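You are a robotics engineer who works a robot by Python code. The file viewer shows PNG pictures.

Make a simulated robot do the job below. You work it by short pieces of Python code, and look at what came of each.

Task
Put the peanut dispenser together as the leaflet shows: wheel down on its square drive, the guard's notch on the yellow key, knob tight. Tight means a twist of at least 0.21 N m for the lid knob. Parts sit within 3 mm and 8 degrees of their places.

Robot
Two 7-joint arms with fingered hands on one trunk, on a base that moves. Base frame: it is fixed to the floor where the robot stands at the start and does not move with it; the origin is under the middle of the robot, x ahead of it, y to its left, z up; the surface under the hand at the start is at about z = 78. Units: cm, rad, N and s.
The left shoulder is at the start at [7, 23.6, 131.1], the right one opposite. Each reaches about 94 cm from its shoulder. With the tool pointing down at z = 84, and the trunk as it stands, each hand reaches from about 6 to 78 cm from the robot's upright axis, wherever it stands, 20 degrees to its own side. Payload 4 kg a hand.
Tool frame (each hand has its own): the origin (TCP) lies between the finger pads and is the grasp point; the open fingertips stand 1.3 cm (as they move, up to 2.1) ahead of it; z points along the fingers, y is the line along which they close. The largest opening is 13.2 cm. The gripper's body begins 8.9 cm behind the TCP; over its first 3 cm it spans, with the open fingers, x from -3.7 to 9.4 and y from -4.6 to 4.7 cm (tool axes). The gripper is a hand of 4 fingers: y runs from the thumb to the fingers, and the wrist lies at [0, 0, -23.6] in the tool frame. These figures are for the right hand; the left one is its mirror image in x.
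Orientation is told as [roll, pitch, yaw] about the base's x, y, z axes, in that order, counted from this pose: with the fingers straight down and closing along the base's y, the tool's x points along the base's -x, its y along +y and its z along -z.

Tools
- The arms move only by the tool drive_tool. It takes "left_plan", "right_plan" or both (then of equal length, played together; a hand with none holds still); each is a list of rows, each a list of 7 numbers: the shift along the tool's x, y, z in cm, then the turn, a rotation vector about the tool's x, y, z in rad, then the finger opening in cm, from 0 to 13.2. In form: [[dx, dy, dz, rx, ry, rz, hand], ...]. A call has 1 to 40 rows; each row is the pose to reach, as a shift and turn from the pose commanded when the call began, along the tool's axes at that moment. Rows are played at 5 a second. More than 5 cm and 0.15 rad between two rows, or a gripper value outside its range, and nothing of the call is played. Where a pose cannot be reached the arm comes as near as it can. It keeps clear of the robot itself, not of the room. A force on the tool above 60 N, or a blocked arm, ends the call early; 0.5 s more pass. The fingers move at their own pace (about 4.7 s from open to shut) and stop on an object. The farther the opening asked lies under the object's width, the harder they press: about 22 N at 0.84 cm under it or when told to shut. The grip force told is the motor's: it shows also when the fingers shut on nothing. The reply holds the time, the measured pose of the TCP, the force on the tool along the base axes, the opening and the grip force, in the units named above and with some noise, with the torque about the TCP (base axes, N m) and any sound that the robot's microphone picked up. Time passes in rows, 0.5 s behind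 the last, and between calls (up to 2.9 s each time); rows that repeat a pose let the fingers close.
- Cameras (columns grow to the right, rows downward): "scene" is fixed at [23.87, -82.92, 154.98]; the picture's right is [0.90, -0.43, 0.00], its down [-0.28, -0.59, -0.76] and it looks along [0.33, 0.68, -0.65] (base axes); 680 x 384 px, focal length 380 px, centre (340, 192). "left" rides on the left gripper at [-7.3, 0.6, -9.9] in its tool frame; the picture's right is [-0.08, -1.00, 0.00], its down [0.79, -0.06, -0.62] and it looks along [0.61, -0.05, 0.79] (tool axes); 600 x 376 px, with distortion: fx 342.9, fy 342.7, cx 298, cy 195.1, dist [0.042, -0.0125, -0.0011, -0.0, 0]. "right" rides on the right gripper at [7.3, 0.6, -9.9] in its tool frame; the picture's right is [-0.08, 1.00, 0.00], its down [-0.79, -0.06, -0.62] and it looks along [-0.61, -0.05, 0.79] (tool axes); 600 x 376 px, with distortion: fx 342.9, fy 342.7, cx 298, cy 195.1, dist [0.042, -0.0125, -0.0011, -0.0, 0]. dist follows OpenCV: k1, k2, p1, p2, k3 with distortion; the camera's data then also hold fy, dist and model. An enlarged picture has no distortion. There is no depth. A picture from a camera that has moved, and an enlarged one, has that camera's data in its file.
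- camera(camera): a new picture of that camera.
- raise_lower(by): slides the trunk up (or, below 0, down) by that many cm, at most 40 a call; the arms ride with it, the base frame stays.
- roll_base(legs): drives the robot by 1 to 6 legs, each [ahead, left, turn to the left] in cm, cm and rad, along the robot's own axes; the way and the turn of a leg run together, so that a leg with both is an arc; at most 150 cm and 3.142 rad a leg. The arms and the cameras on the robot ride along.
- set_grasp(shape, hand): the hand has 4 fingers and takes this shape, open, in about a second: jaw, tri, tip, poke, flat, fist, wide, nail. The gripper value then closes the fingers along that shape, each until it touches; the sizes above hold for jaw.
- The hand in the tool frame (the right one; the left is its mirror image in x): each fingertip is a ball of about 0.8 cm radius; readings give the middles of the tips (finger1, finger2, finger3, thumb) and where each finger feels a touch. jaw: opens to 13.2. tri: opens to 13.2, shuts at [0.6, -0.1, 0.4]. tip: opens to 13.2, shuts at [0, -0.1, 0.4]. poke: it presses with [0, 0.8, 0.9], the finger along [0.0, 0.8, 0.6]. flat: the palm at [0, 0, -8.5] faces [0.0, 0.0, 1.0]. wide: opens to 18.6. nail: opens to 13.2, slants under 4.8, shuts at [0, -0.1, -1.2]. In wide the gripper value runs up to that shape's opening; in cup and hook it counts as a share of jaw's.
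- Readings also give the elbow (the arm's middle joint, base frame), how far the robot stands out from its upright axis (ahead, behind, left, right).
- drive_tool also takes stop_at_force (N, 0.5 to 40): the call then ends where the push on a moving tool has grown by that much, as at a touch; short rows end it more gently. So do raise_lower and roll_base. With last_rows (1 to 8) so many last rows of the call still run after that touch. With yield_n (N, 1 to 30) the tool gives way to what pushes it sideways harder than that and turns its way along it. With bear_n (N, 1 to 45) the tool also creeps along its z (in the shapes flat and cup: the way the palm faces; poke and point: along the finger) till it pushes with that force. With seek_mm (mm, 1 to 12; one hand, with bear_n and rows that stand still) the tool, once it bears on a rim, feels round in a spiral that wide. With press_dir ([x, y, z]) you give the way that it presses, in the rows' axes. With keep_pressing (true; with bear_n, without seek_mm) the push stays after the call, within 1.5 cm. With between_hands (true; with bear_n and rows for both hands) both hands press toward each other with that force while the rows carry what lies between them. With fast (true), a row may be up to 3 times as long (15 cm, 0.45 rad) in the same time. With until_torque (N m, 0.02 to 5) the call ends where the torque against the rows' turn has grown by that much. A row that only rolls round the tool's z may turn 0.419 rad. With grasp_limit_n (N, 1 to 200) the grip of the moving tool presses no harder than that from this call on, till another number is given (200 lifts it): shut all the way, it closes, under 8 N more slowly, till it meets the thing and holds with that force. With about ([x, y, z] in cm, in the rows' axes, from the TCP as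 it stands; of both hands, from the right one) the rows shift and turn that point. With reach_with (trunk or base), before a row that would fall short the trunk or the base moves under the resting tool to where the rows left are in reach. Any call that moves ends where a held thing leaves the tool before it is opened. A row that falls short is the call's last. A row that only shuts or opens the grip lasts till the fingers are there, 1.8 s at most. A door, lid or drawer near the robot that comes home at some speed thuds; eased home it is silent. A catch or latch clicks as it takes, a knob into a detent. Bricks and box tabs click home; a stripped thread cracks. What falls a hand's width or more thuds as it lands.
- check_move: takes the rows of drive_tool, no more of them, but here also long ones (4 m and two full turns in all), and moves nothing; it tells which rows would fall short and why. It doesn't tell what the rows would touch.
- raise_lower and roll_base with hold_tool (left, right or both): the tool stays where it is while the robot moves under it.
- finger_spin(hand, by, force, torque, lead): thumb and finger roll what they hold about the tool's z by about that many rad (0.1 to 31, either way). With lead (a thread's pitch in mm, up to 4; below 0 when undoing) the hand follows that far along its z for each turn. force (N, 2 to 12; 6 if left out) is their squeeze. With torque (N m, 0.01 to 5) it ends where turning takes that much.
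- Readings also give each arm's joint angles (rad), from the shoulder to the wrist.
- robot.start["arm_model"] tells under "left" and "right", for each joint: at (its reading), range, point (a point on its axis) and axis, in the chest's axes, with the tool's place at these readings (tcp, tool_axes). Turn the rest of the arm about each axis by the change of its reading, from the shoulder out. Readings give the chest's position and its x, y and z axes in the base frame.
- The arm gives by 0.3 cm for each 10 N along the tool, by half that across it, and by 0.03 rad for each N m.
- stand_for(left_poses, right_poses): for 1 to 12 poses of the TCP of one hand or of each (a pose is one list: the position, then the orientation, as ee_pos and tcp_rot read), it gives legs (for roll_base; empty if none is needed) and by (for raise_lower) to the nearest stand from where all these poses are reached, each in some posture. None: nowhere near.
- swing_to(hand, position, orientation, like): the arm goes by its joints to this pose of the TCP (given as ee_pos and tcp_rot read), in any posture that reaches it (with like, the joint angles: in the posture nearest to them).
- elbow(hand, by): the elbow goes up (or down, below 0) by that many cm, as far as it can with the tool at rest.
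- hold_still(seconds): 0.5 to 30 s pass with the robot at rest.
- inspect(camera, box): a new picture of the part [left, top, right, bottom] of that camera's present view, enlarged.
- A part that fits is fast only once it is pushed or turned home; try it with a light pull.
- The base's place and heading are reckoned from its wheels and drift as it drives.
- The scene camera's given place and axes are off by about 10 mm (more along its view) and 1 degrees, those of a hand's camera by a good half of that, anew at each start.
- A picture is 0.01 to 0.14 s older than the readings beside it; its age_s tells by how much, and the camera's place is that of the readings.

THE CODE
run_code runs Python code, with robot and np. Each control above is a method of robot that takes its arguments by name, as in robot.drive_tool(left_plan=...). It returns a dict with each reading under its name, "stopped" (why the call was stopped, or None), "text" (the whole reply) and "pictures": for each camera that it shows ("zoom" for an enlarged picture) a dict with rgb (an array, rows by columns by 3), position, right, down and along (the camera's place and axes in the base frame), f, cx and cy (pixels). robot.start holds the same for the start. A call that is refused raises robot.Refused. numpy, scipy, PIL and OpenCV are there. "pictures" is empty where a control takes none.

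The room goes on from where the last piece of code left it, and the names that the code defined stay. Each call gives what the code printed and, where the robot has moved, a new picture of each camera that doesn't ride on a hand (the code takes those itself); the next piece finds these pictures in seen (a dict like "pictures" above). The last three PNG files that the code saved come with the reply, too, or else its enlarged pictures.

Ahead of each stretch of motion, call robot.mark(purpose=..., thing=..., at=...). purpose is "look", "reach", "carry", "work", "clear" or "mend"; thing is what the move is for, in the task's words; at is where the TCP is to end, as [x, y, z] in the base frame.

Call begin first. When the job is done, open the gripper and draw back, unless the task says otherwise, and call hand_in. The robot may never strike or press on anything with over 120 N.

Request:
begin()

```text
The code runs in /workdir/runs/start0.
time: 0.0
left_ee_pos: [51.55, 22.0, 113.31]
left_tcp_rot: [0.0, 0.0, 0.0]
left_contact_force: [0.2, -0.3, -0.1]
left_torque: [-0.02, -0.01, -0.04]
left_opening: 13.17
left_finger_force: 0.2
left_shape: jaw
left_fingertips: [[-2.3, 7.43, 0.62], [-0.04, 7.41, 0.49], [2.28, 7.3, 0.56], [0.07, -7.61, 0.39]]
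left_joint angles: [2.239, 0.66, -2.075, 1.857, -1.361, 0.471, -2.026]
left_elbow: [30.85, 42.47, 147.86]
right_ee_pos: [47.22, -10.93, 111.22]
right_tcp_rot: [0.0, 0.001, 0.001]
right_contact_force: [1.1, -0.4, 0.5]
right_torque: [-0.02, 0.0, 0.01]
right_opening: 13.19
right_finger_force: 0.0
right_shape: jaw
right_fingertips: [[2.25, 7.4, 0.54], [-0.04, 7.39, 0.52], [-2.32, 7.42, 0.51], [-0.06, -7.46, 0.42]]
right_joint angles: [2.014, 0.503, -1.758, 1.951, -1.456, 0.368, 1.435]
right_elbow: [35.97, -37.68, 144.17]
trunk travel left (down, up): [-79.0, 15.0]
robot x, y, heading: [-0.14, 0.25, -0.002]
stands out: [61.5, 28.8, 50.7, 44.3]
chest position: [0.45, 0.08, 131.09]
chest axes: [[1.0, 0.0, -0.0037], [0.0, 1.0, -0.0004], [0.0037, 0.0004, 1.0]]
at 0 s; pictures: scene
```

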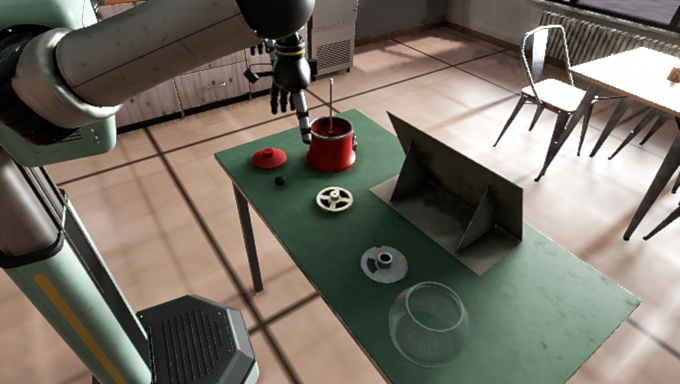

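```python
from PIL import Image
import json
print(robot.start.keys())
print(robot.start['arm_model'])
def save(p,name,scale=1):
    im=Image.fromarray(np.asarray(p['rgb']).astype('uint8'))
    if scale!=1: im=im.resize((int(im.width*scale),int(im.height*scale)),Image.LANCZOS)
    im.save(name)
L0=robot.camera(camera='left')['pictures']['left']
R0=robot.camera(camera='right')['pictures']['right']
S0=robot.camera(camera='scene')['pictures']['scene']
save(L0,'l.png',2);save(R0,'r.png',2);save(S0,'s.png',2)
for p in (L0,R0,S0): print({k:v for k,v in p.items() if k!='rgb'})
```

```text
dict_keys(['stopped', 'text', 'time', 'left_ee_pos', 'left_tcp_rot', 'left_contact_force', 'left_torque', 'left_opening', 'left_finger_force', 'left_shape', 'left_fingertips', 'left_joint angles', 'left_elbow', 'right_ee_pos', 'right_tcp_rot', 'right_contact_force', 'right_torque', 'right_opening', 'right_finger_force', 'right_shape', 'right_fingertips', 'right_joint angles', 'right_elbow', 'trunk travel left (down, up)', 'robot x, y, heading', 'stands out', 'chest position', 'chest axes', 'pictures', 'arm_model'])
{'left': {'at': [2.23891, 0.65886, -2.07537, 1.85686, -1.36153, 0.47159, -2.02633], 'range': [[-1.15192, 2.96706], [-0.40143, 2.56563], [-2.56563, 2.56563], [0.03491, 2.51327], [-1.46608, 1.46608], [-2.00713, 2.00713], [-3.00197, 3.00197]], 'point': [[6.52, 16.18, 0.06], [6.52, 23.5, 0.06], [12.97, 29.88, 5.19], [30.27, 42.59, 17.02], [47.25, 20.38, 13.36], [50.49, 21.95, 6.39], [50.53, 21.95, 0.89]], 'axis': [[0.0, -1.0, -0.0004], [-0.6224, -0.0003, 0.7827], [-0.6188, -0.6121, -0.4924], [0.3132, 0.3826, -0.8692], [-0.7969, -0.3919, -0.4597], [-0.4402, 0.8979, -0.0025], [-0.0064, -0.0004, 1.0]], 'slides': [False, False, False, False, False, False, False], 'tcp': [50.65, 21.96, -17.24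], 'tool_axes': [[-1.0, -0.0002, -0.0064], [-0.0002, 1.0, 0.0004], [0.0064, 0.0004, -1.0]]}, 'right': {'at': [2.01481, 0.50231, -1.75755, 1.95058, -1.45508, 0.36809, 1.43396], 'range': [[-1.15192, 2.96706], [-0.40143, 2.56563], [-2.56563, 2.56563], [0.03491, 2.51327], [-1.46608, 1.46608], [-2.00713, 2.00713], [-3.00197, 3.00197]], 'point': [[6.52, -16.28, 0.05], [6.52, -23.6, 0.04], [14.75, -28.62, 3.99], [35.55, -37.63, 13.33], [43.43, -10.62, 11.52], [46.28, -11.0, 4.22], [46.31, -10.99, -1.28]], 'axis': [[0.0, -1.0, -0.0004], [0.4328, 0.0003, -0.9015], [0.7901, -0.4816, 0.3792], [-0.3447, 0.1624, 0.9246], [0.9217, -0.128, 0.3661], [0.1368, 0.9906, 0.0018], [0.0069, 0.0008, -1.0]], 'slides': [False, False, False, False, False, False, False], 'tcp': [46.44, -10.98, -19.41], 'tool_axes': [[-1.0, 0.0004, -0.0069], [0.0004, 1.0, 0.0008], [0.0069, 0.0008, -1.0]]}}
{'position': array([ 58.78,  22.79, 123.15]), 'right': array([ 7.75e-02, -9.97e-01, -3.00e-04]), 'down': array([-0.7836, -0.061 ,  0.6182]), 'along': array([-0.6164, -0.0476, -0.7861]), 'f': 342.9, 'cx': 298.0, 'cy': 195.1, 'fy': 342.7, 'dist': array([ 0.042 , -0.0125, -0.0011, -0.    ,  0.    ]), 'model': 'radial', 'age_s': 0.028}
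{'position': array([ 39.96, -10.31, 120.94]), 'right': array([ 7.76e-02,  9.97e-01, -7.00e-04]), 'down': array([ 0.7848, -0.0607,  0.6167]), 'along': array([ 0.6148, -0.0484, -0.7872]), 'f': 342.9, 'cx': 298.0, 'cy': 195.1, 'fy': 342.7, 'dist': array([ 0.042 , -0.0125, -0.0011, -0.    ,  0.    ]), 'model': 'radial', 'age_s': 0.049}
{'position': array([ 23.87, -82.92, 154.98]), 'right': array([ 0.9005, -0.4348,  0.    ]), 'down': array([-0.283 , -0.5862, -0.7591]), 'along': array([ 0.3301,  0.6836, -0.651 ]), 'f': 380.2, 'cx': 340.0, 'cy': 192.0, 'age_s': 0.079}
at 0 s; pictures: l.png, r.png, s.png
```

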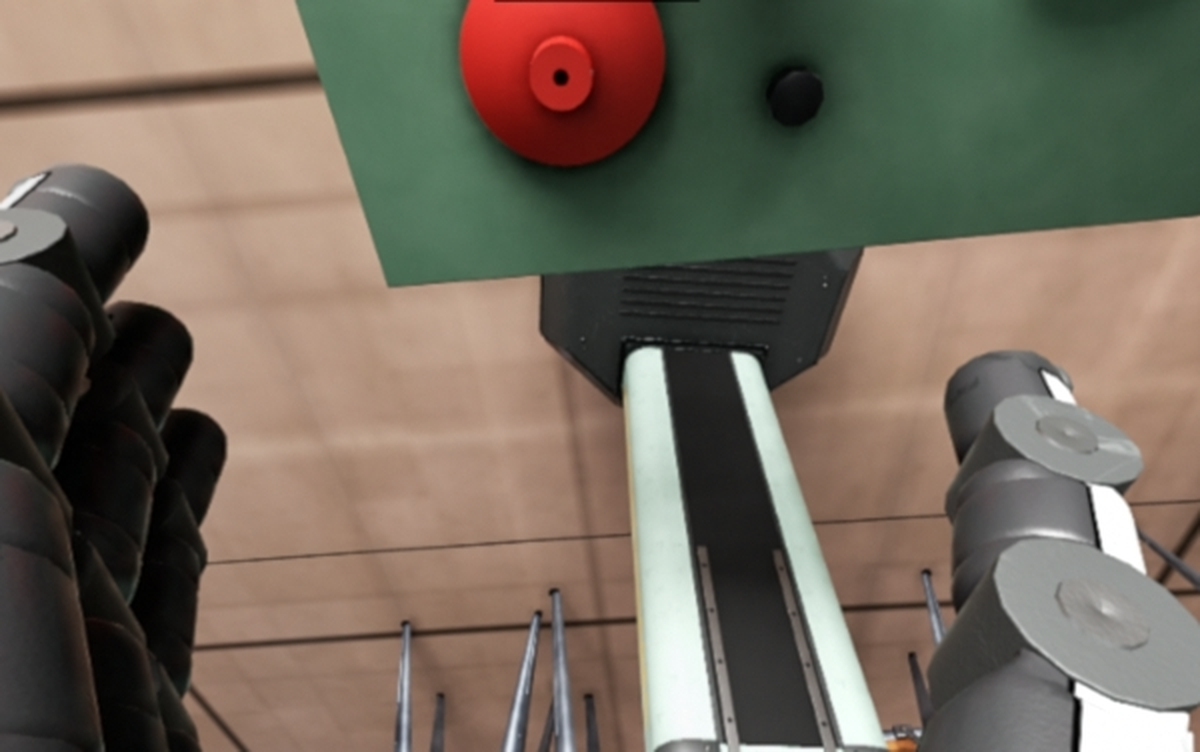

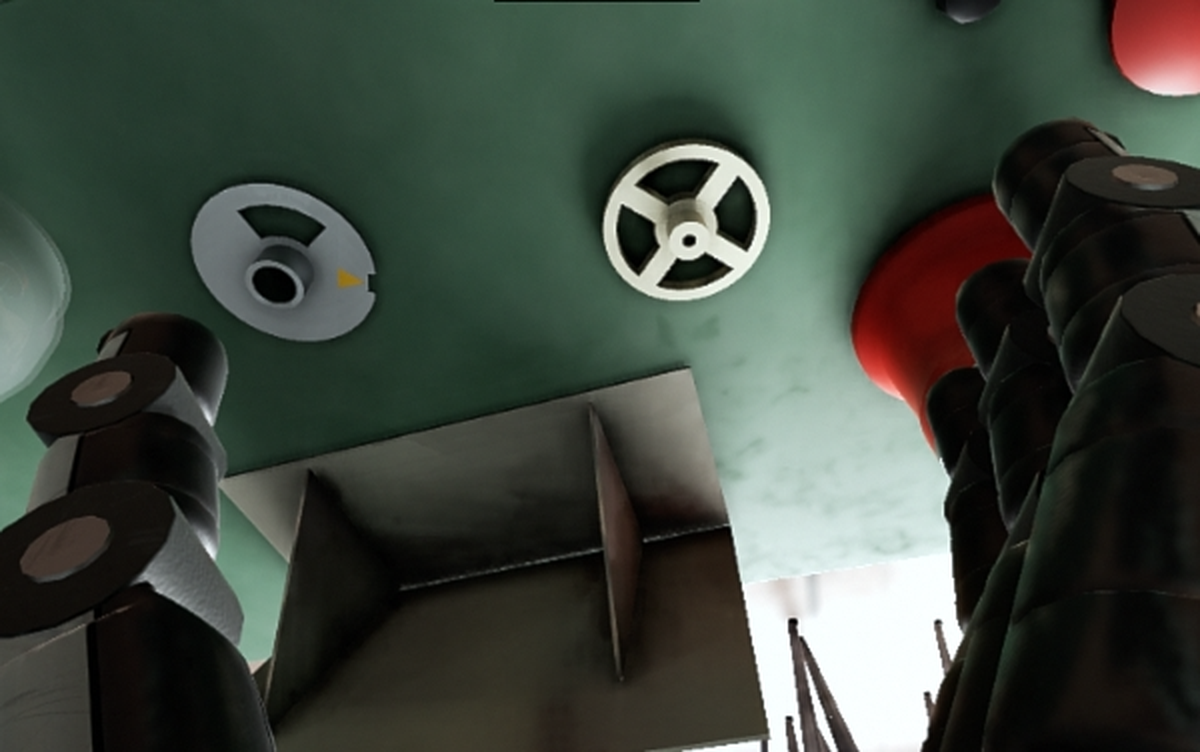

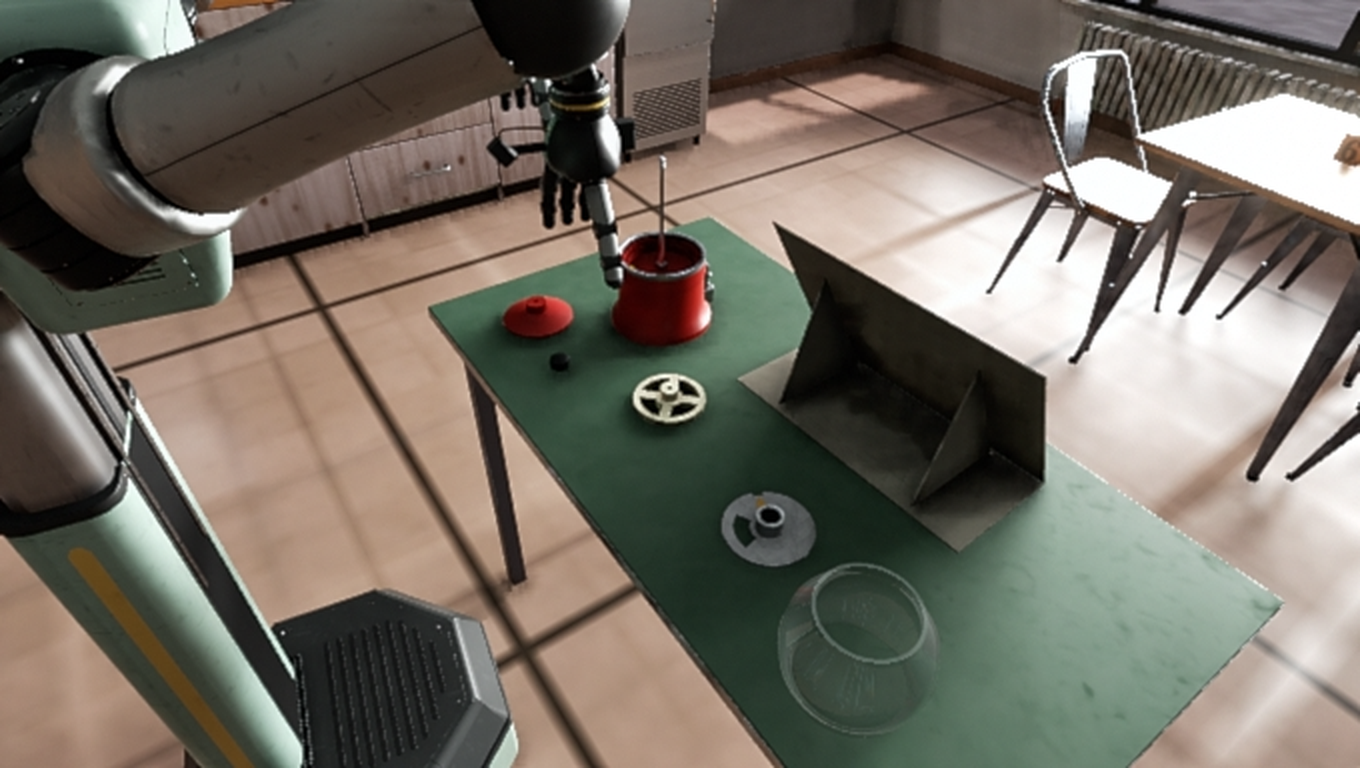

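```python
Zs={}
for n,b in dict(base=[280,70,380,180],lid=[240,135,370,225],guard=[345,235,480,375]).items():
    r=robot.inspect(camera='scene',box=b); Zs[n]=r['pictures']['zoom']; save(Zs[n],f'z_{n}.png',1.5)
    print({k:v for k,v in Zs[n].items() if k!='rgb'},Zs[n]['rgb'].shape)
```

```text
{'position': array([ 23.87, -82.92, 154.98]), 'right': array([ 0.9005, -0.4348,  0.    ]), 'down': array([-0.283 , -0.5862, -0.7591]), 'along': array([ 0.3301,  0.6836, -0.651 ]), 'f': 1327.2, 'cx': 374.9, 'cy': 425.9, 'age_s': 0.079} (384, 680, 3)
{'position': array([ 23.87, -82.92, 154.98]), 'right': array([ 0.9005, -0.4348,  0.    ]), 'down': array([-0.283 , -0.5862, -0.7591]), 'along': array([ 0.3301,  0.6836, -0.651 ]), 'f': 1622.1, 'cx': 489.3, 'cy': 243.2, 'age_s': 0.079} (384, 680, 3)
{'position': array([ 23.87, -82.92, 154.98]), 'right': array([ 0.9005, -0.4348,  0.    ]), 'down': array([-0.283 , -0.5862, -0.7591]), 'along': array([ 0.3301,  0.6836, -0.651 ]), 'f': 1042.8, 'cx': 141.1, 'cy': -117.9, 'age_s': 0.079} (384, 680, 3)
at 0 s; pictures: z_base.png, z_lid.png, z_guard.png
```

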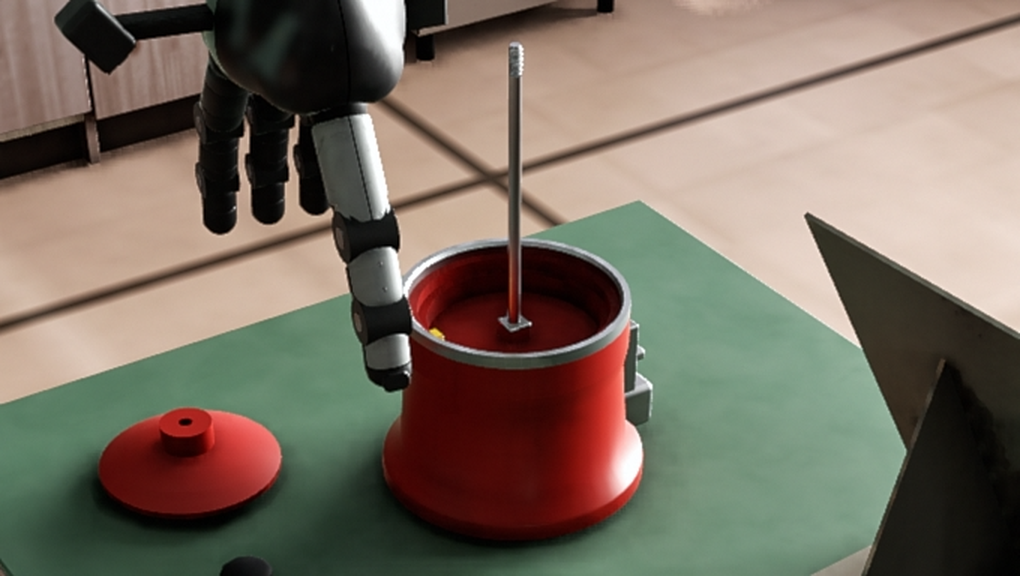

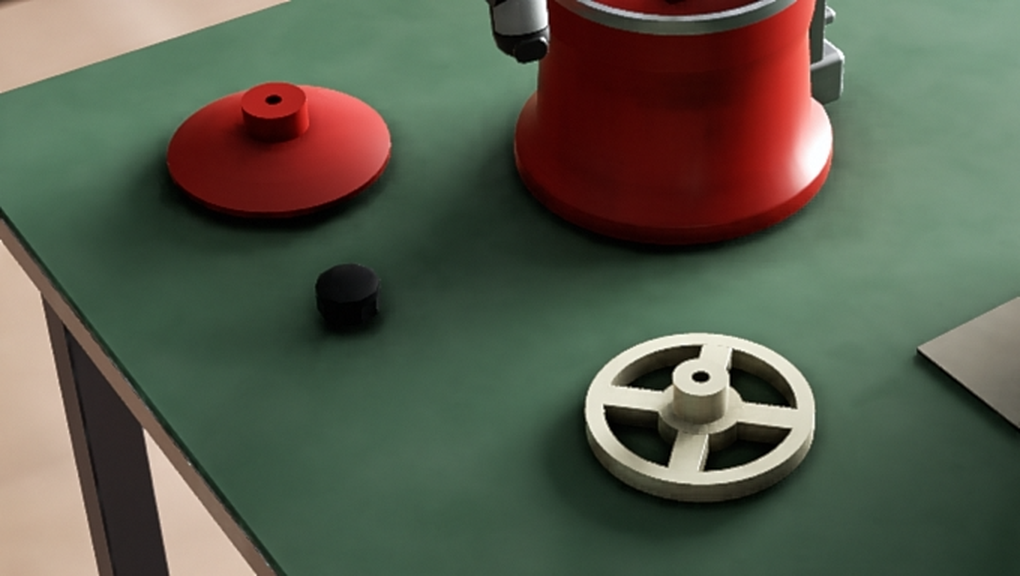

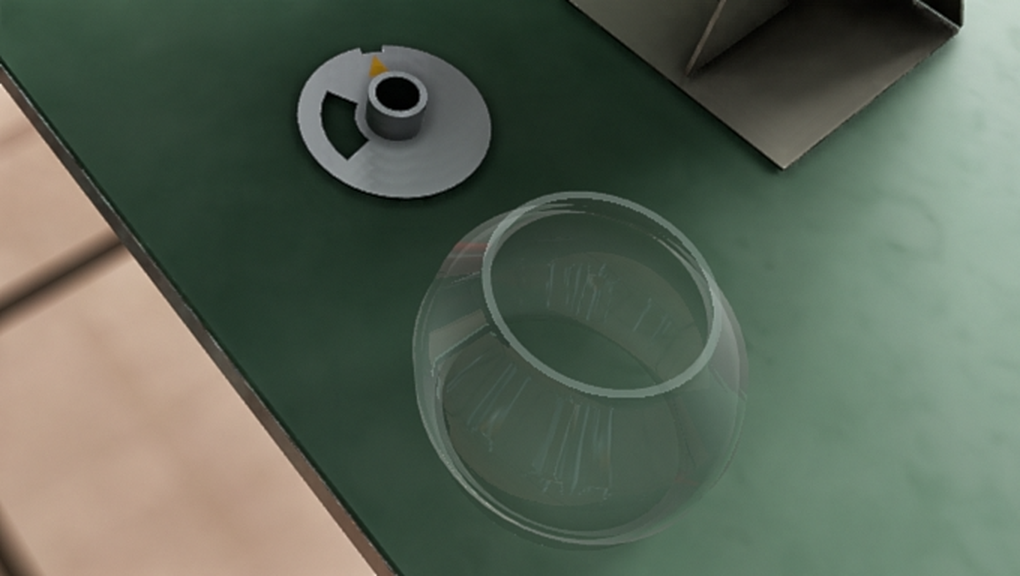

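```python
import cv2
from scipy.spatial.transform import Rotation as Rot
from scipy.optimize import least_squares
np.set_printoptions(precision=3,suppress=True,linewidth=150)
def ray(p,u,v):
    if 'dist' in p and p.get('dist') is not None:
        K=np.array([[p['f'],0,p['cx']],[0,p.get('fy',p['f']),p['cy']],[0,0,1.]])
        x,y=cv2.undistortPoints(np.array([[[u,v]]],float),K,np.array(p['dist'],float))[0,0]
    else:
        x,y=(u-p['cx'])/p['f'],(v-p['cy'])/p.get('fy',p['f'])
    d=np.array(p['along'])+x*np.array(p['right'])+y*np.array(p['down'])
    return np.array(p['position'],float),d/np.linalg.norm(d)
def onz(p,u,v,z):
    o,d=ray(p,u,v); return o+d*(z-o[2])/d[2]
def proj(p,X):
    X=np.atleast_2d(X)-np.array(p['position'])
    x=X@p['right']/(X@p['along']); y=X@p['down']/(X@p['along'])
    if 'dist' in p and p.get('dist') is not None:
        k1,k2,p1,p2,k3=p['dist']; r2=x*x+y*y; s=1+k1*r2+k2*r2*r2+k3*r2**3
        x,y=x*s+2*p1*x*y+p2*(r2+2*x*x), y*s+p1*(r2+2*y*y)+2*p2*x*y
    return np.stack([x*p['f']+p['cx'],y*p.get('fy',p['f'])+p['cy']],-1)
def tri(obs):
    A=np.zeros((3,3));b=np.zeros(3);rs=[ray(*o) for o in obs]
    for o,d in rs:
        M=np.eye(3)-np.outer(d,d);A+=M;b+=M@o
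    X=np.linalg.solve(A,b)
    return X,[round(float(np.linalg.norm(np.cross(X-o,d))),2) for o,d in rs]
print('wheel hub top',tri([(Zs['lid'],700/1.5,376/1.5),(R0,689/2,240/2)]))
print('guard top',tri([(Zs['guard'],397/1.5,93/1.5),(R0,274/2,284/2)]))
print('lid top',tri([(Zs['lid'],273/1.5,100/1.5),(L0,561/2,77/2)]))
print('knob top',tri([(Zs['lid'],347/1.5,283/1.5),(L0,797/2,96/2)]))
print('stand corner',tri([(Zs['lid'],917/1.5,349/1.5),(R0,691/2,368/2)]))
print('stand corner2',tri([(Zs['guard'],783/1.5,167/1.5),(R0,220/2,479/2)]))
print('stand top corner',tri([(Zs['base'],806/1.5,213/1.5),(R0,768/2,738/2)]))
print('table corner',tri([(S0,430/2,308/2),(L0,388/2,286/2)]))
for n,uv in dict(tc1=(430,308),tc2=(710,217),tc3=(1283,601),e=(775,765),base=(662,315),globe=(858,670),st=(1045,480)).items():
    print(n,onz(S0,uv[0]/2,uv[1]/2,78))
for z in (95,100,105): print(onz(S0,1046/2,377/2,z),onz(S0,775/2,222/2,z),onz(S0,662/2,157/2,z))
ZR={}
for n,b in dict(wheel=[290,60,400,160],guard=[85,80,200,180]).items():
    r=robot.inspect(camera='right',box=b); ZR[n]=r['pictures']['zoom']; save(ZR[n],f'zr_{n}.png',1.5)
r=robot.inspect(camera='left',box=[220,0,430,100]); ZL0=r['pictures']['zoom']; save(ZL0,'zl.png',1.5)
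```

```text
wheel hub top (array([59.244, -6.077, 81.77 ]), [0.0, 0.0])
guard top (array([ 60.49 , -32.888,  81.328]), [0.07, 0.07])
lid top (array([48.423, 23.985, 81.733]), [0.04, 0.04])
knob top (array([47.718,  9.973, 79.67 ]), [0.22, 0.22])
stand corner (array([71.199, -5.544, 78.712]), [0.13, 0.13])
stand corner2 (array([ 79.872, -45.863,  78.652]), [0.25, 0.25])
stand top corner (array([ 75.888,  -4.426, 104.243]), [0.01, 0.01])
table corner (array([32.094, 36.217, 77.747]), [0.22, 0.22])
tc1 [32.212 35.554 78.   ]
tc2 [91.868 43.48  78.   ]
tc3 [109.351 -67.702  78.   ]
e [ 46.322 -57.874  78.   ]
base [68.1   15.875 78.   ]
globe [ 59.582 -53.218  78.   ]
st [ 98.766 -41.599  78.   ]
[ 95.224 -38.242  95.   ] [85.519  9.532 95.   ] [79.452 39.883 95.   ]
[ 89.276 -41.966 100.   ] [ 80.38    1.826 100.   ] [ 74.818  29.646 100.   ]
[ 83.328 -45.691 105.   ] [ 75.241  -5.881 105.   ] [ 70.185  19.409 105.   ]
at 0 s; pictures: zr_wheel.png, zr_guard.png, zl.png
```

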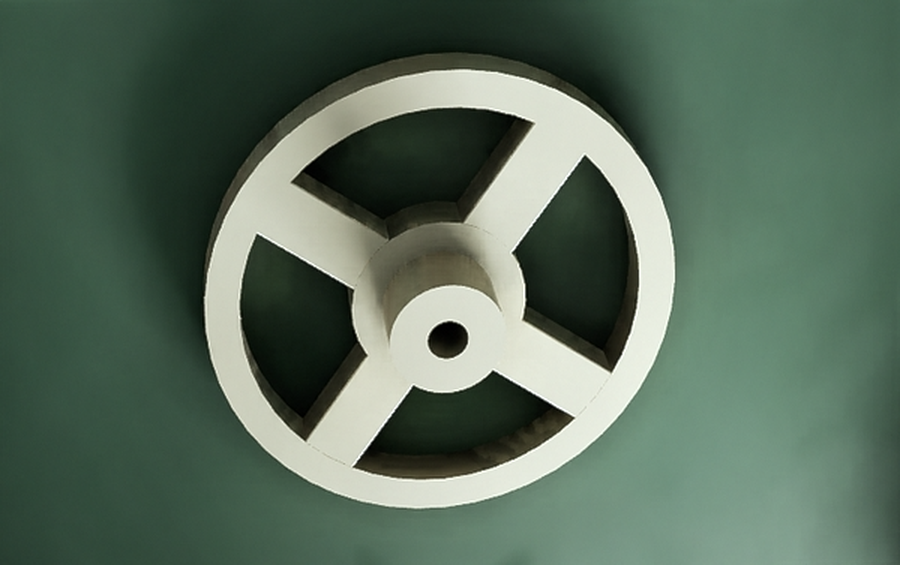

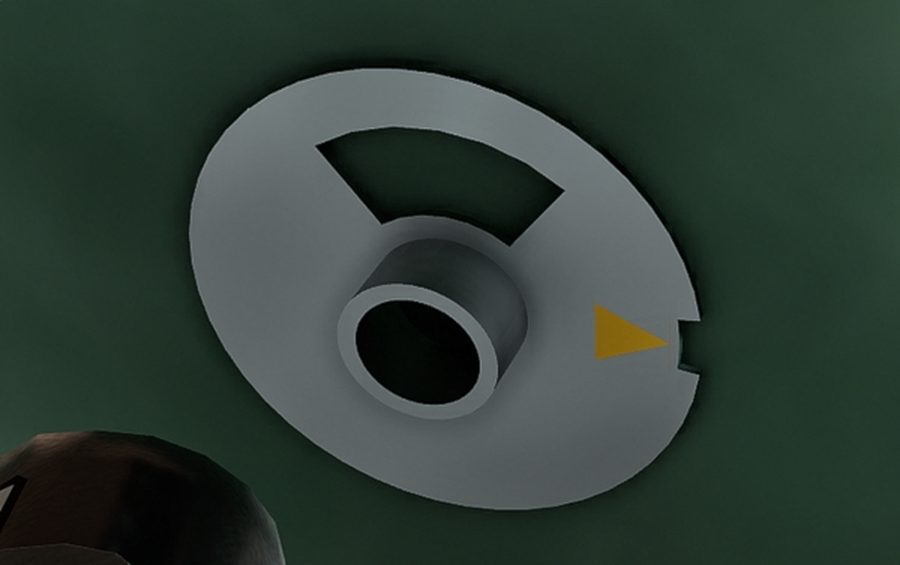

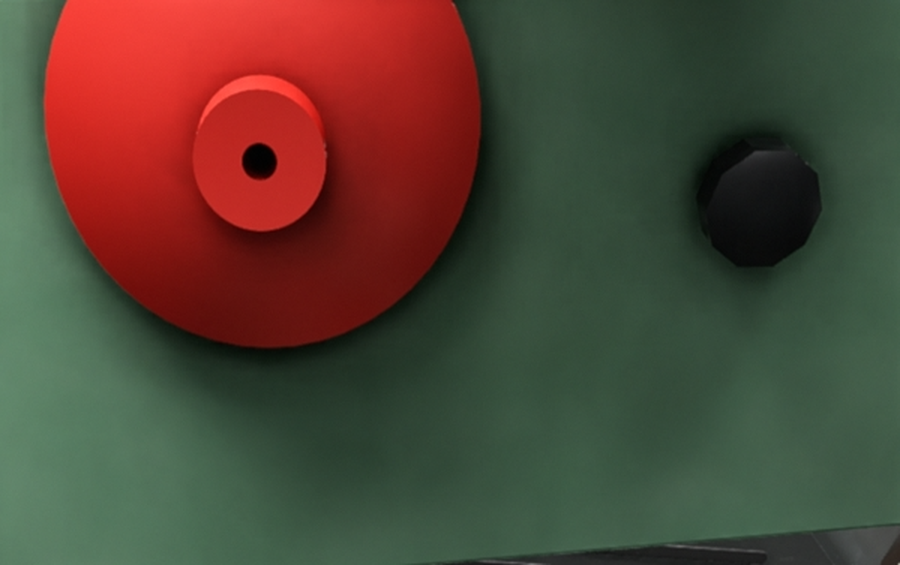

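```python
RD=np.array([[-1,0,0],[0,1,0],[0,0,-1.]])
def Rrpy(rpy): return Rot.from_euler('xyz',rpy).as_matrix()@RD
def rpyR(R): return Rot.from_matrix(R@RD.T).as_euler('xyz')
AM=robot.start['arm_model']
last=robot.start
def fk(hand,q,rd=None,full=False):
    rd=rd or last
    m=AM[hand];R=np.eye(3);t=np.zeros(3);pts=[]
    for i in range(7):
        p=np.array(m['point'][i]);a=np.array(m['axis'][i]);a/=np.linalg.norm(a)
        pts.append(R@p+t)
        Ri=Rot.from_rotvec(a*(q[i]-m['at'][i])).as_matrix()
        t=t+R@(p-Ri@p);R=R@Ri
    C=np.array(rd['chest axes']).T;c=np.array(rd['chest position'])
    P=C@(R@np.array(m['tcp'])+t)+c;RR=C@R@np.array(m['tool_axes']).T
    if full: return P,RR,[C@p+c for p in pts]
    return P,RR
for h in ('left','right'): print(fk(h,last[h+'_joint angles'],full=True))
def ik(hand,P,R,q0,w=0.02):
    rg=np.array(AM[hand]['range'])
    def f(q):
        p,r=fk(hand,q)
        return np.r_[p-P,30*Rot.from_matrix(r@R.T).as_rotvec(),w*(q-q0)]
    s=least_squares(f,np.clip(q0,rg[:,0]+.031,rg[:,1]-.031),bounds=(rg[:,0]+.03,rg[:,1]-.03))
    return s.x,np.linalg.norm(s.fun[:6])
CAM={'left':dict(p=np.array([-7.3,.6,-9.9])),'right':dict(p=np.array([7.3,.6,-9.9]))}
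for h,pic in (('left',L0),('right',R0)):
    R=Rrpy(last[h+'_tcp_rot'])
    CAM[h]['R']=R.T@np.stack([pic['right'],pic['down'],pic['along']],1)
    print(h,R.T@(pic['position']-np.array(last[h+'_ee_pos'])),CAM[h]['R'].T)
def vcam(hand,P,R):
    M=R@CAM[hand]['R']
    return dict(position=P+R@CAM[hand]['p'],right=M[:,0],down=M[:,1],along=M[:,2],f=342.9,cx=298,cy=195.1)
# base: foot ellipse
zb=Zs['base']
for z in (78,79):
    print([onz(zb,u/1.5,v/1.5,z) for u,v in ((383,465),(644,465),(512,541))])
for z in (105,106,107,108): print(onz(zb,516/1.5,44/1.5,z))
for z in (88,89,90,91,92): print(onz(zb,515/1.5,323/1.5,z),onz(zb,515/1.5,298/1.5,z))
```

```text
(array([ 51.058,  22.04 , 113.667]), array([[-1.   , -0.001,  0.004],
       [-0.001,  1.   , -0.001],
       [-0.004, -0.001, -1.   ]]), [array([  6.97 ,  16.26 , 131.119]), array([  6.97 ,  23.58 , 131.116]), array([ 13.433,  29.971, 136.216]), array([ 30.764,  42.71 , 147.971]), array([ 47.745,  20.505, 144.281]), array([ 50.962,  22.064, 137.298]), array([ 50.987,  22.056, 131.798])])
(array([ 46.794, -10.969, 111.466]), array([[-1.   ,  0.002,  0.002],
       [ 0.002,  1.   , -0.001],
       [-0.002, -0.001, -1.   ]]), [array([  6.97 , -16.2  , 131.122]), array([  6.97 , -23.52 , 131.115]), array([ 15.215, -28.545, 135.029]), array([ 36.052, -37.567, 144.275]), array([ 43.934, -10.561, 142.41 ]), array([ 46.748, -10.954, 135.097]), array([ 46.751, -10.952, 129.597])])
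left [-7.23  0.79 -9.84] [[-0.077 -0.997  0.   ]
 [ 0.784 -0.061 -0.618]
 [ 0.616 -0.048  0.786]]
right [ 7.269  0.627 -9.713] [[-0.079  0.997  0.001]
 [-0.784 -0.061 -0.617]
 [-0.616 -0.049  0.787]]
[array([59.902, 18.976, 78.   ]), array([75.445, 11.471, 78.   ]), array([64.165,  7.823, 78.   ])]
[array([59.434, 17.652, 79.   ]), array([74.775, 10.245, 79.   ]), array([63.642,  6.644, 79.   ])]
[ 70.258  19.457 105.   ]
[ 69.33   17.409 106.   ]
[ 68.402  15.361 107.   ]
[ 67.473  13.312 108.   ]
[68.507 16.426 88.   ] [69.781 19.19  88.   ]
[67.841 14.943 89.   ] [69.095 17.666 89.   ]
[67.174 13.46  90.   ] [68.41  16.141 90.   ]
[66.508 11.976 91.   ] [67.724 14.617 91.   ]
[65.841 10.493 92.   ] [67.039 13.092 92.   ]
at 0 s; pictures: none, as the robot has not moved
```

```python
LF=np.array([[75.9,-4.4,104.2],[84.3,-45,104.2],[98.8,-41.6,78.7],[90,-1.3,78.7]])
lc=LF.mean(0);ln=np.cross(LF[1]-LF[0],LF[3]-LF[0]);ln/=np.linalg.norm(ln);print(lc,ln)
q0=np.array(last['left_joint angles'])
res=[]
for P in ([80,0,120],[84,0,120],[87,2,120],[84,-5,118],[88,-4,120],[90,5,120]):
  for tilt in (30,40,50,60):
    for az in (-15,-30):
      for spin in (0,20,40,60):
        R=Rot.from_euler('z',az,degrees=True).as_matrix()@Rot.from_euler('y',-tilt,degrees=True).as_matrix()@Rot.from_euler('z',spin,degrees=True).as_matrix()@RD
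        c=vcam('left',np.array(P,float),R);uv=proj(c,LF)
        if uv[:,0].min()<125 or uv[:,0].max()>590 or uv[:,1].min()<5 or uv[:,1].max()>370: continue
        q,e=ik('left',np.array(P,float),R,q0)
        if e>.2: continue
        d=c['position']-lc
        res.append((np.degrees(np.arccos(d@ln/np.linalg.norm(d))),P,tilt,az,spin,q,uv.round().ravel()))
for r in sorted(res,key=lambda r:r[0]): print(r)
```

```text
[ 87.25  -23.075  91.45 ] [0.852 0.176 0.493]
(np.float64(59.205216292605044), [90, 5, 120], 50, -30, 40, array([ 1.833,  0.103, -2.068,  0.621, -0.556,  0.372, -2.052]), array([287., 365., 519., 253., 381., 171., 184., 204.]))
(np.float64(59.891152638905886), [87, 2, 120], 40, -30, 40, array([ 1.897, -0.065, -2.302,  0.507, -0.615,  0.616, -1.882]), array([268., 301., 543., 220., 406., 125., 194., 142.]))
(np.float64(61.17233907156474), [87, 2, 120], 40, -30, 60, array([ 1.883, -0.072, -2.262,  0.473, -0.659,  0.608, -1.585]), array([194., 287., 447., 268., 355., 150., 147., 101.]))
(np.float64(61.54694420674512), [87, 2, 120], 40, -15, 40, array([ 1.912, -0.134, -2.305,  0.512, -0.751,  0.468, -1.681]), array([233., 319., 520., 305., 404., 184., 198., 149.]))
(np.float64(61.93951281814341), [87, 2, 120], 50, -30, 40, array([ 1.867,  0.172, -1.98 ,  0.857, -0.61 ,  0.201, -2.021]), array([257., 335., 509., 233., 371., 156., 164., 182.]))
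(np.float64(62.791708520092264), [84, -5, 118], 40, -30, 40, array([ 1.892, -0.102, -2.138,  0.629, -0.722,  0.415, -1.888]), array([193., 279., 533., 198., 387., 101., 144., 111.]))
(np.float64(63.01766482719758), [84, 0, 120], 40, -30, 40, array([ 1.935,  0.035, -2.075,  0.748, -0.763,  0.385, -1.959]), array([250., 268., 538., 198., 400., 108., 181., 119.]))
(np.float64(63.346047831233584), [87, 2, 120], 40, -15, 60, array([ 1.895, -0.139, -2.256,  0.474, -0.793,  0.45 , -1.389]), array([151., 297., 410., 337., 339., 204., 149., 109.]))
(np.float64(63.736893327777), [87, 2, 120], 50, -15, 40, array([ 1.897,  0.096, -2.004,  0.884, -0.728,  0.   , -1.764]), array([220., 358., 501., 319., 375., 212., 168., 189.]))
(np.float64(64.25203714100711), [84, 0, 120], 40, -30, 60, array([ 1.909,  0.037, -1.996,  0.717, -0.824,  0.346, -1.681]), array([185., 249., 449., 248., 355., 133., 140.,  72.]))
(np.float64(64.67157624349522), [84, -5, 118], 40, -15, 40, array([ 1.902, -0.202, -2.183,  0.581, -0.833,  0.315, -1.649]), array([163., 274., 514., 279., 391., 157., 158., 108.]))
(np.float64(64.71646127801252), [84, 0, 120], 40, -15, 40, array([ 1.949, -0.04 , -2.081,  0.739, -0.875,  0.239, -1.723]), array([223., 279., 519., 281., 402., 166., 192., 124.]))
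(np.float64(64.96572289416565), [84, -5, 118], 50, -30, 20, array([ 1.892,  0.089, -2.043,  0.97 , -0.572,  0.099, -2.201]), array([255., 331., 584., 142., 396., 110., 176., 198.]))
(np.float64(65.08024354285786), [84, 0, 120], 50, -30, 40, array([ 1.895,  0.223, -1.944,  1.042, -0.639,  0.087, -1.961]), array([236., 301., 502., 213., 364., 140., 150., 160.]))
(np.float64(66.49421670382988), [84, 0, 120], 40, -15, 60, array([ 1.921, -0.035, -1.998,  0.71 , -0.925,  0.189, -1.442]), array([153., 254., 415., 316., 341., 187., 150.,  82.]))
(np.float64(66.90173292463292), [80, 0, 120], 30, -30, 60, array([ 1.982, -0.049, -2.125,  0.68 , -0.945,  0.547, -1.637]), array([230., 181., 499., 224., 410.,  98., 200.,  15.]))
(np.float64(66.94324795605749), [84, 0, 120], 50, -15, 40, array([ 1.929,  0.13 , -1.973,  1.048, -0.768, -0.093, -1.688]), array([208., 315., 497., 295., 371., 195., 161., 165.]))
(np.float64(67.07175355362736), [80, 0, 120], 30, -15, 40, array([ 2.009, -0.114, -2.19 ,  0.691, -0.98 ,  0.483, -1.694]), array([257., 204., 559., 244., 447., 119., 233.,  58.]))
(np.float64(67.09723745370101), [84, 0, 120], 60, -30, 20, array([ 1.887,  0.324, -2.009,  1.233, -0.405, -0.092, -2.273]), array([305., 344., 559., 171., 388., 154., 194., 240.]))
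(np.float64(67.1046030679508), [84, -5, 118], 50, -15, 40, array([ 1.885, -0.004, -1.989,  0.931, -0.763, -0.096, -1.656]), array([145., 313., 492., 292., 361., 187., 126., 150.]))
(np.float64(67.60406643549393), [80, 0, 120], 40, -30, 40, array([ 1.974,  0.177, -1.966,  1.049, -0.821,  0.21 , -1.91 ]), array([255., 221., 543., 169., 403.,  87., 183.,  91.]))
(np.float64(68.78688145086471), [80, 0, 120], 40, -30, 60, array([ 1.941,  0.185, -1.891,  1.032, -0.873,  0.171, -1.614]), array([204., 203., 459., 224., 362., 115., 152.,  44.]))
(np.float64(68.96793371144294), [80, 0, 120], 30, -15, 60, array([ 1.985, -0.115, -2.124,  0.65 , -1.037,  0.442, -1.409]), array([211., 187., 455., 291., 392., 157., 215.,  31.]))
(np.float64(69.1089139942481), [84, 0, 120], 60, -15, 40, array([ 1.895,  0.23 , -1.968,  1.24 , -0.613, -0.34 , -1.692]), array([194., 356., 478., 311., 345., 226., 130., 208.]))
(np.float64(69.27735410239832), [80, 0, 120], 40, -15, 40, array([ 1.994,  0.093, -1.979,  1.04 , -0.931,  0.077, -1.645]), array([240., 233., 528., 254., 408., 148., 201.,  99.]))
(np.float64(69.52320298393715), [80, 0, 120], 50, -30, 20, array([ 1.972,  0.306, -1.994,  1.284, -0.62 ,  0.003, -2.193]), array([298., 258., 583., 111., 406.,  92., 205., 168.]))
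(np.float64(69.61717146630023), [80, 0, 120], 50, -30, 40, array([ 1.931,  0.321, -1.917,  1.275, -0.669, -0.026, -1.896]), array([238., 251., 502., 185., 364., 121., 152., 132.]))
(np.float64(71.00326763990526), [80, 0, 120], 40, -15, 60, array([ 1.962,  0.104, -1.908,  1.024, -0.975,  0.033, -1.344]), array([185., 211., 428., 294., 351., 172., 169.,  59.]))
(np.float64(71.46810209276327), [80, 0, 120], 50, -15, 40, array([ 1.969,  0.214, -1.944,  1.273, -0.815, -0.193, -1.6  ]), array([223., 264., 500., 267., 375., 177., 170., 139.]))
(np.float64(71.6377047079932), [80, 0, 120], 60, -30, 20, array([ 1.925,  0.405, -1.997,  1.433, -0.435, -0.199, -2.234]), array([291., 292., 546., 144., 382., 137., 189., 214.]))
(np.float64(73.05663319934119), [80, 0, 120], 60, -15, 20, array([ 1.981,  0.272, -2.035,  1.438, -0.632, -0.402, -1.904]), array([280., 309., 584., 228., 414., 186., 207., 215.]))
(np.float64(73.61085443744707), [80, 0, 120], 60, -15, 40, array([ 1.932,  0.296, -1.953,  1.432, -0.668, -0.434, -1.614]), array([208., 298., 477., 283., 347., 208., 139., 181.]))
at 0 s; pictures: none, as the robot has not moved
```

```python
from scipy.spatial.transform import Slerp
from scipy.ndimage import gaussian_filter1d
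def Rz(d): return Rot.from_euler('z',d,degrees=True).as_matrix()
def Ry(d): return Rot.from_euler('y',d,degrees=True).as_matrix()
def Rx(d): return Rot.from_euler('x',d,degrees=True).as_matrix()
def ori(az,tilt,spin=0): return Rz(az)@Ry(-tilt)@Rz(spin)@RD
def meas(h,r=None):
    r=r or last
    return np.array(r[h+'_ee_pos'],float),Rrpy(r[h+'_tcp_rot'])
CMD={h:meas(h) for h in ('left','right')}; OPEN={'left':13.2,'right':13.2}
def path(h,wps,v=3.5,w=0.11,n=None,blend=0.06,start=None):
    """wps: list of (P,R,opening). returns list of (P,R,open), eased in and out, corners rounded"""
    P0,R0_=start or CMD[h]
    Ps=[P0];Rs=[R0_];Os=[OPEN[h]]
    for P,R,o in wps:
        Ps.append(np.array(P,float) if P is not None else Ps[-1]);Rs.append(R if R is not None else Rs[-1]);Os.append(o if o is not None else Os[-1])
    s=[0]
    for i in range(1,len(Ps)):
        s.append(s[-1]+max(np.linalg.norm(Ps[i]-Ps[i-1])/v,Rot.from_matrix(Rs[i]@Rs[i-1].T).magnitude()/w,1e-3))
    s=np.array(s);T=s[-1];N=1001;u=np.linspace(0,T,N)
    PP=np.stack([np.interp(u,s,np.array(Ps)[:,k]) for k in range(3)],1);OO=np.interp(u,s,Os)
    Q=Slerp(s,Rot.from_matrix(np.array(Rs)))(u).as_quat()
    for i in range(1,N):
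        if Q[i]@Q[i-1]<0:Q[i]*=-1
    if len(Ps)>2 and blend>0:
        def sm(A):
            E=np.concatenate([2*A[0]-A[:0:-1],A,2*A[-1]-A[-2::-1]]);return gaussian_filter1d(E,blend*N,axis=0)[N-1:2*N-1]
        PP=sm(PP);Q=sm(Q)
    if n is None: n=max(2,int(np.ceil(T+min(2.5,T))))
    a=min(2.5,n/2);t=np.arange(1,n+1,dtype=float)
    f=np.where(t<a,t*t/(2*a),np.where(t>n-a,(n-a)-(n-t)**2/(2*a),t-a/2))/(n-a)
    idx=np.clip(np.round(f*(N-1)).astype(int),0,N-1)
    return [(PP[i],Rot.from_quat(Q[i]).as_matrix(),float(OO[i])) for i in idx]
def rows(h,pl):
    P0,R0_=CMD[h]
    return [[*map(float,R0_.T@(P-P0)),*map(float,Rot.from_matrix(R0_.T@R).as_rotvec()),float(o)] for P,R,o in pl]
def show(r,hs):
    print('t',r['time'],'stopped:',r['stopped'])
    for h in hs:
        print(h,'pos',r[h+'_ee_pos'],'cmd',CMD[h][0],'rot',r[h+'_tcp_rot'],'F',r[h+'_contact_force'],'T',r[h+'_torque'],'open',r[h+'_opening'],'grip',r[h+'_finger_force'],'q',r[h+'_joint angles'])
    known=set(robot.start.keys())
    ex={k:v for k,v in r.items() if k not in known}
    if ex: print(ex)
def play(left=None,right=None,quiet=False,**kw):
    global last
    pls={h:p for h,p in (('left',left),('right',right)) if p is not None}
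    n=max(len(p) for p in pls.values())
    pls={h:list(p)+[p[-1]]*(n-len(p)) for h,p in pls.items()}
    for i in range(0,n,40):
        r=robot.drive_tool(**{h+'_plan':rows(h,p[i:i+40]) for h,p in pls.items()},**kw);last=r
        for h,p in pls.items():
            e=p[i:i+40][-1];OPEN[h]=e[2]
            CMD[h]=meas(h) if (r['stopped'] or any(k in kw for k in ('bear_n','yield_n'))) else (np.array(e[0]),e[1])
        if r['stopped']:break
    if not quiet: show(r,pls.keys())
    return r
def chk(left=None,right=None):
    pls={h:p for h,p in (('left',left),('right',right)) if p is not None}
    print(robot.check_move(**{h+'_plan':rows(h,p[-40:]) for h,p in pls.items()})['text'])
def cam(c,name=None,scale=2):
    p=robot.camera(camera=c)['pictures'][c]
    if name: save(p,name,scale)
    return p
def zoom(c,box,name=None,scale=1.5):
    p=robot.inspect(camera=c,box=[int(round(b)) for b in box])['pictures']['zoom']
    if name: save(p,name,scale)
    return p
Pl=np.array([88,3,120.]);Rl=ori(-30,45,45)
pl=path('left',[([64,17,120],Slerp([0,1],Rot.from_matrix([RD,Rl]))(0.35).as_matrix(),None),(Pl,Rl,None)],blend=0.1)
print(len(pl));chk(left=pl)
robot.mark(purpose='look',thing='leaflet',at=list(Pl))
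r=play(left=pl)
L1=cam('left','l.png')
```

```text
15
every row is in reach
left fingertips at the last pose, as now bent (base frame): [[89.3, 10.1, 117.3], [87.5, 9.2, 116.1], [85.7, 8.4, 115.0], [88.7, -3.7, 123.7]]
t 4.2 stopped: None
left pos [87.79, 3.11, 120.25] cmd [ 88.   3. 120.] rot [-0.615, -0.522, 0.435] F [0.0, 0.5, -0.3] T [0.0, 0.03, -0.03] open 13.17 grip 0.1 q [1.88, 0.086, -2.012, 0.672, -0.712, 0.353, -1.979]
{"left joints allow a turn about the tool's z of": [1.571, -6.109]}
at 4 s; pictures: scene, l.png
```

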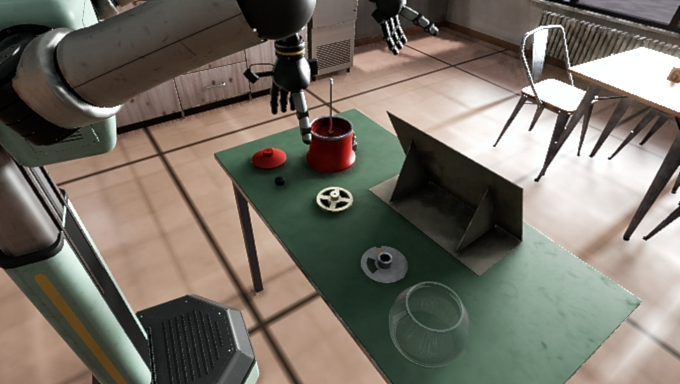

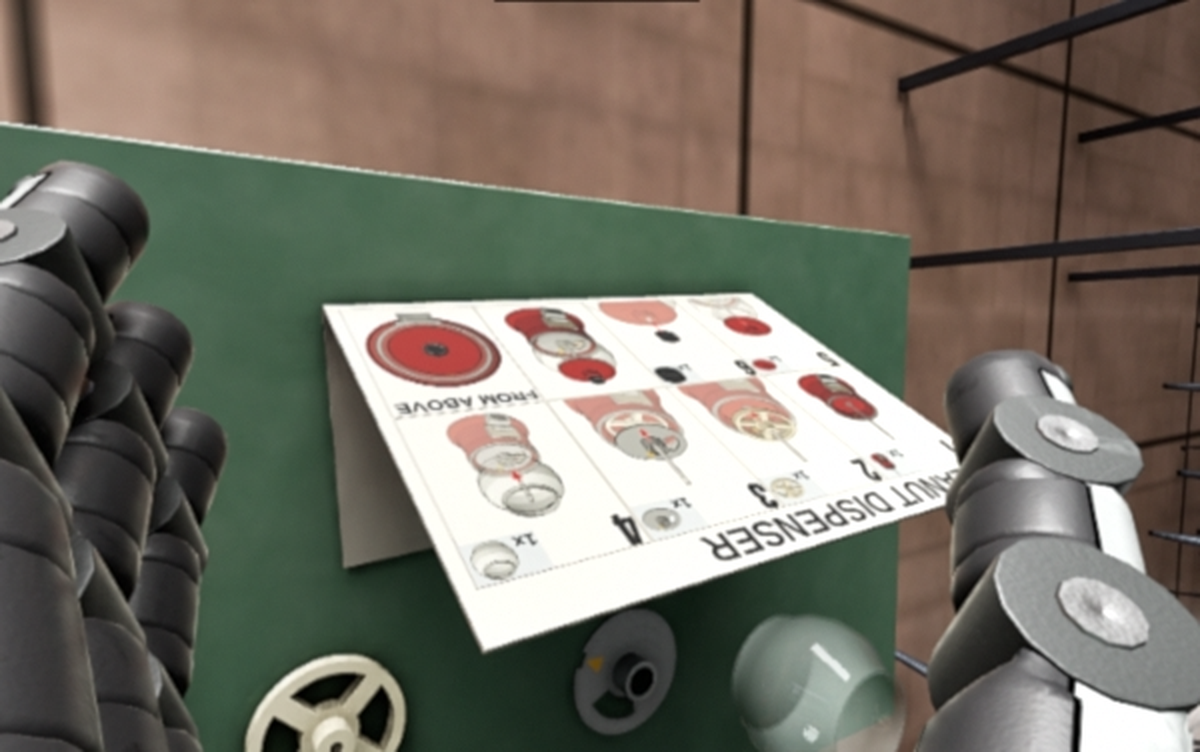

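```python
tiles=[]
for u in range(155,500,85):
    for v in range(140,330,50):
        tiles.append(zoom('left',[u,v,u+100,v+62]))
def onplane(p,u,v):
    o,d=ray(p,u,v);return o+d*((lc-o)@ln)/(d@ln)
TR=onplane(L1,483/2,651/2);BR=onplane(L1,323/2,305/2);BL=onplane(L1,752/2,293/2)
print(TR,BR,BL)
W,H=2000,1420
a,b=np.meshgrid(np.linspace(0,1,W),np.linspace(0,1,H))
X=BL+a[...,None]*(BR-BL)+(1-b[...,None])*(TR-BR)
out=np.zeros((H,W,3),np.uint8)
for t in tiles:
    uv=proj(t,X.reshape(-1,3)).reshape(H,W,2).astype('float32');h,w=t['rgb'].shape[:2]
    m=(uv[...,0]>2)&(uv[...,0]<w-3)&(uv[...,1]>2)&(uv[...,1]<h-3)
    out[m]=cv2.remap(np.asarray(t['rgb']).astype('uint8'),uv[...,0],uv[...,1],cv2.INTER_CUBIC)[m]
Image.fromarray(out[:800]).save('leaf1.png');Image.fromarray(out[720:]).save('leaf2.png')
Zb1=zoom('scene',[295,105,370,165],'zb.png',2)
```

```text
[ 75.868  -3.459 104.118] [90.931 -0.224 76.905] [100.701 -43.948  75.652]
at 4 s; pictures: leaf1.png, leaf2.png, zb.png
```

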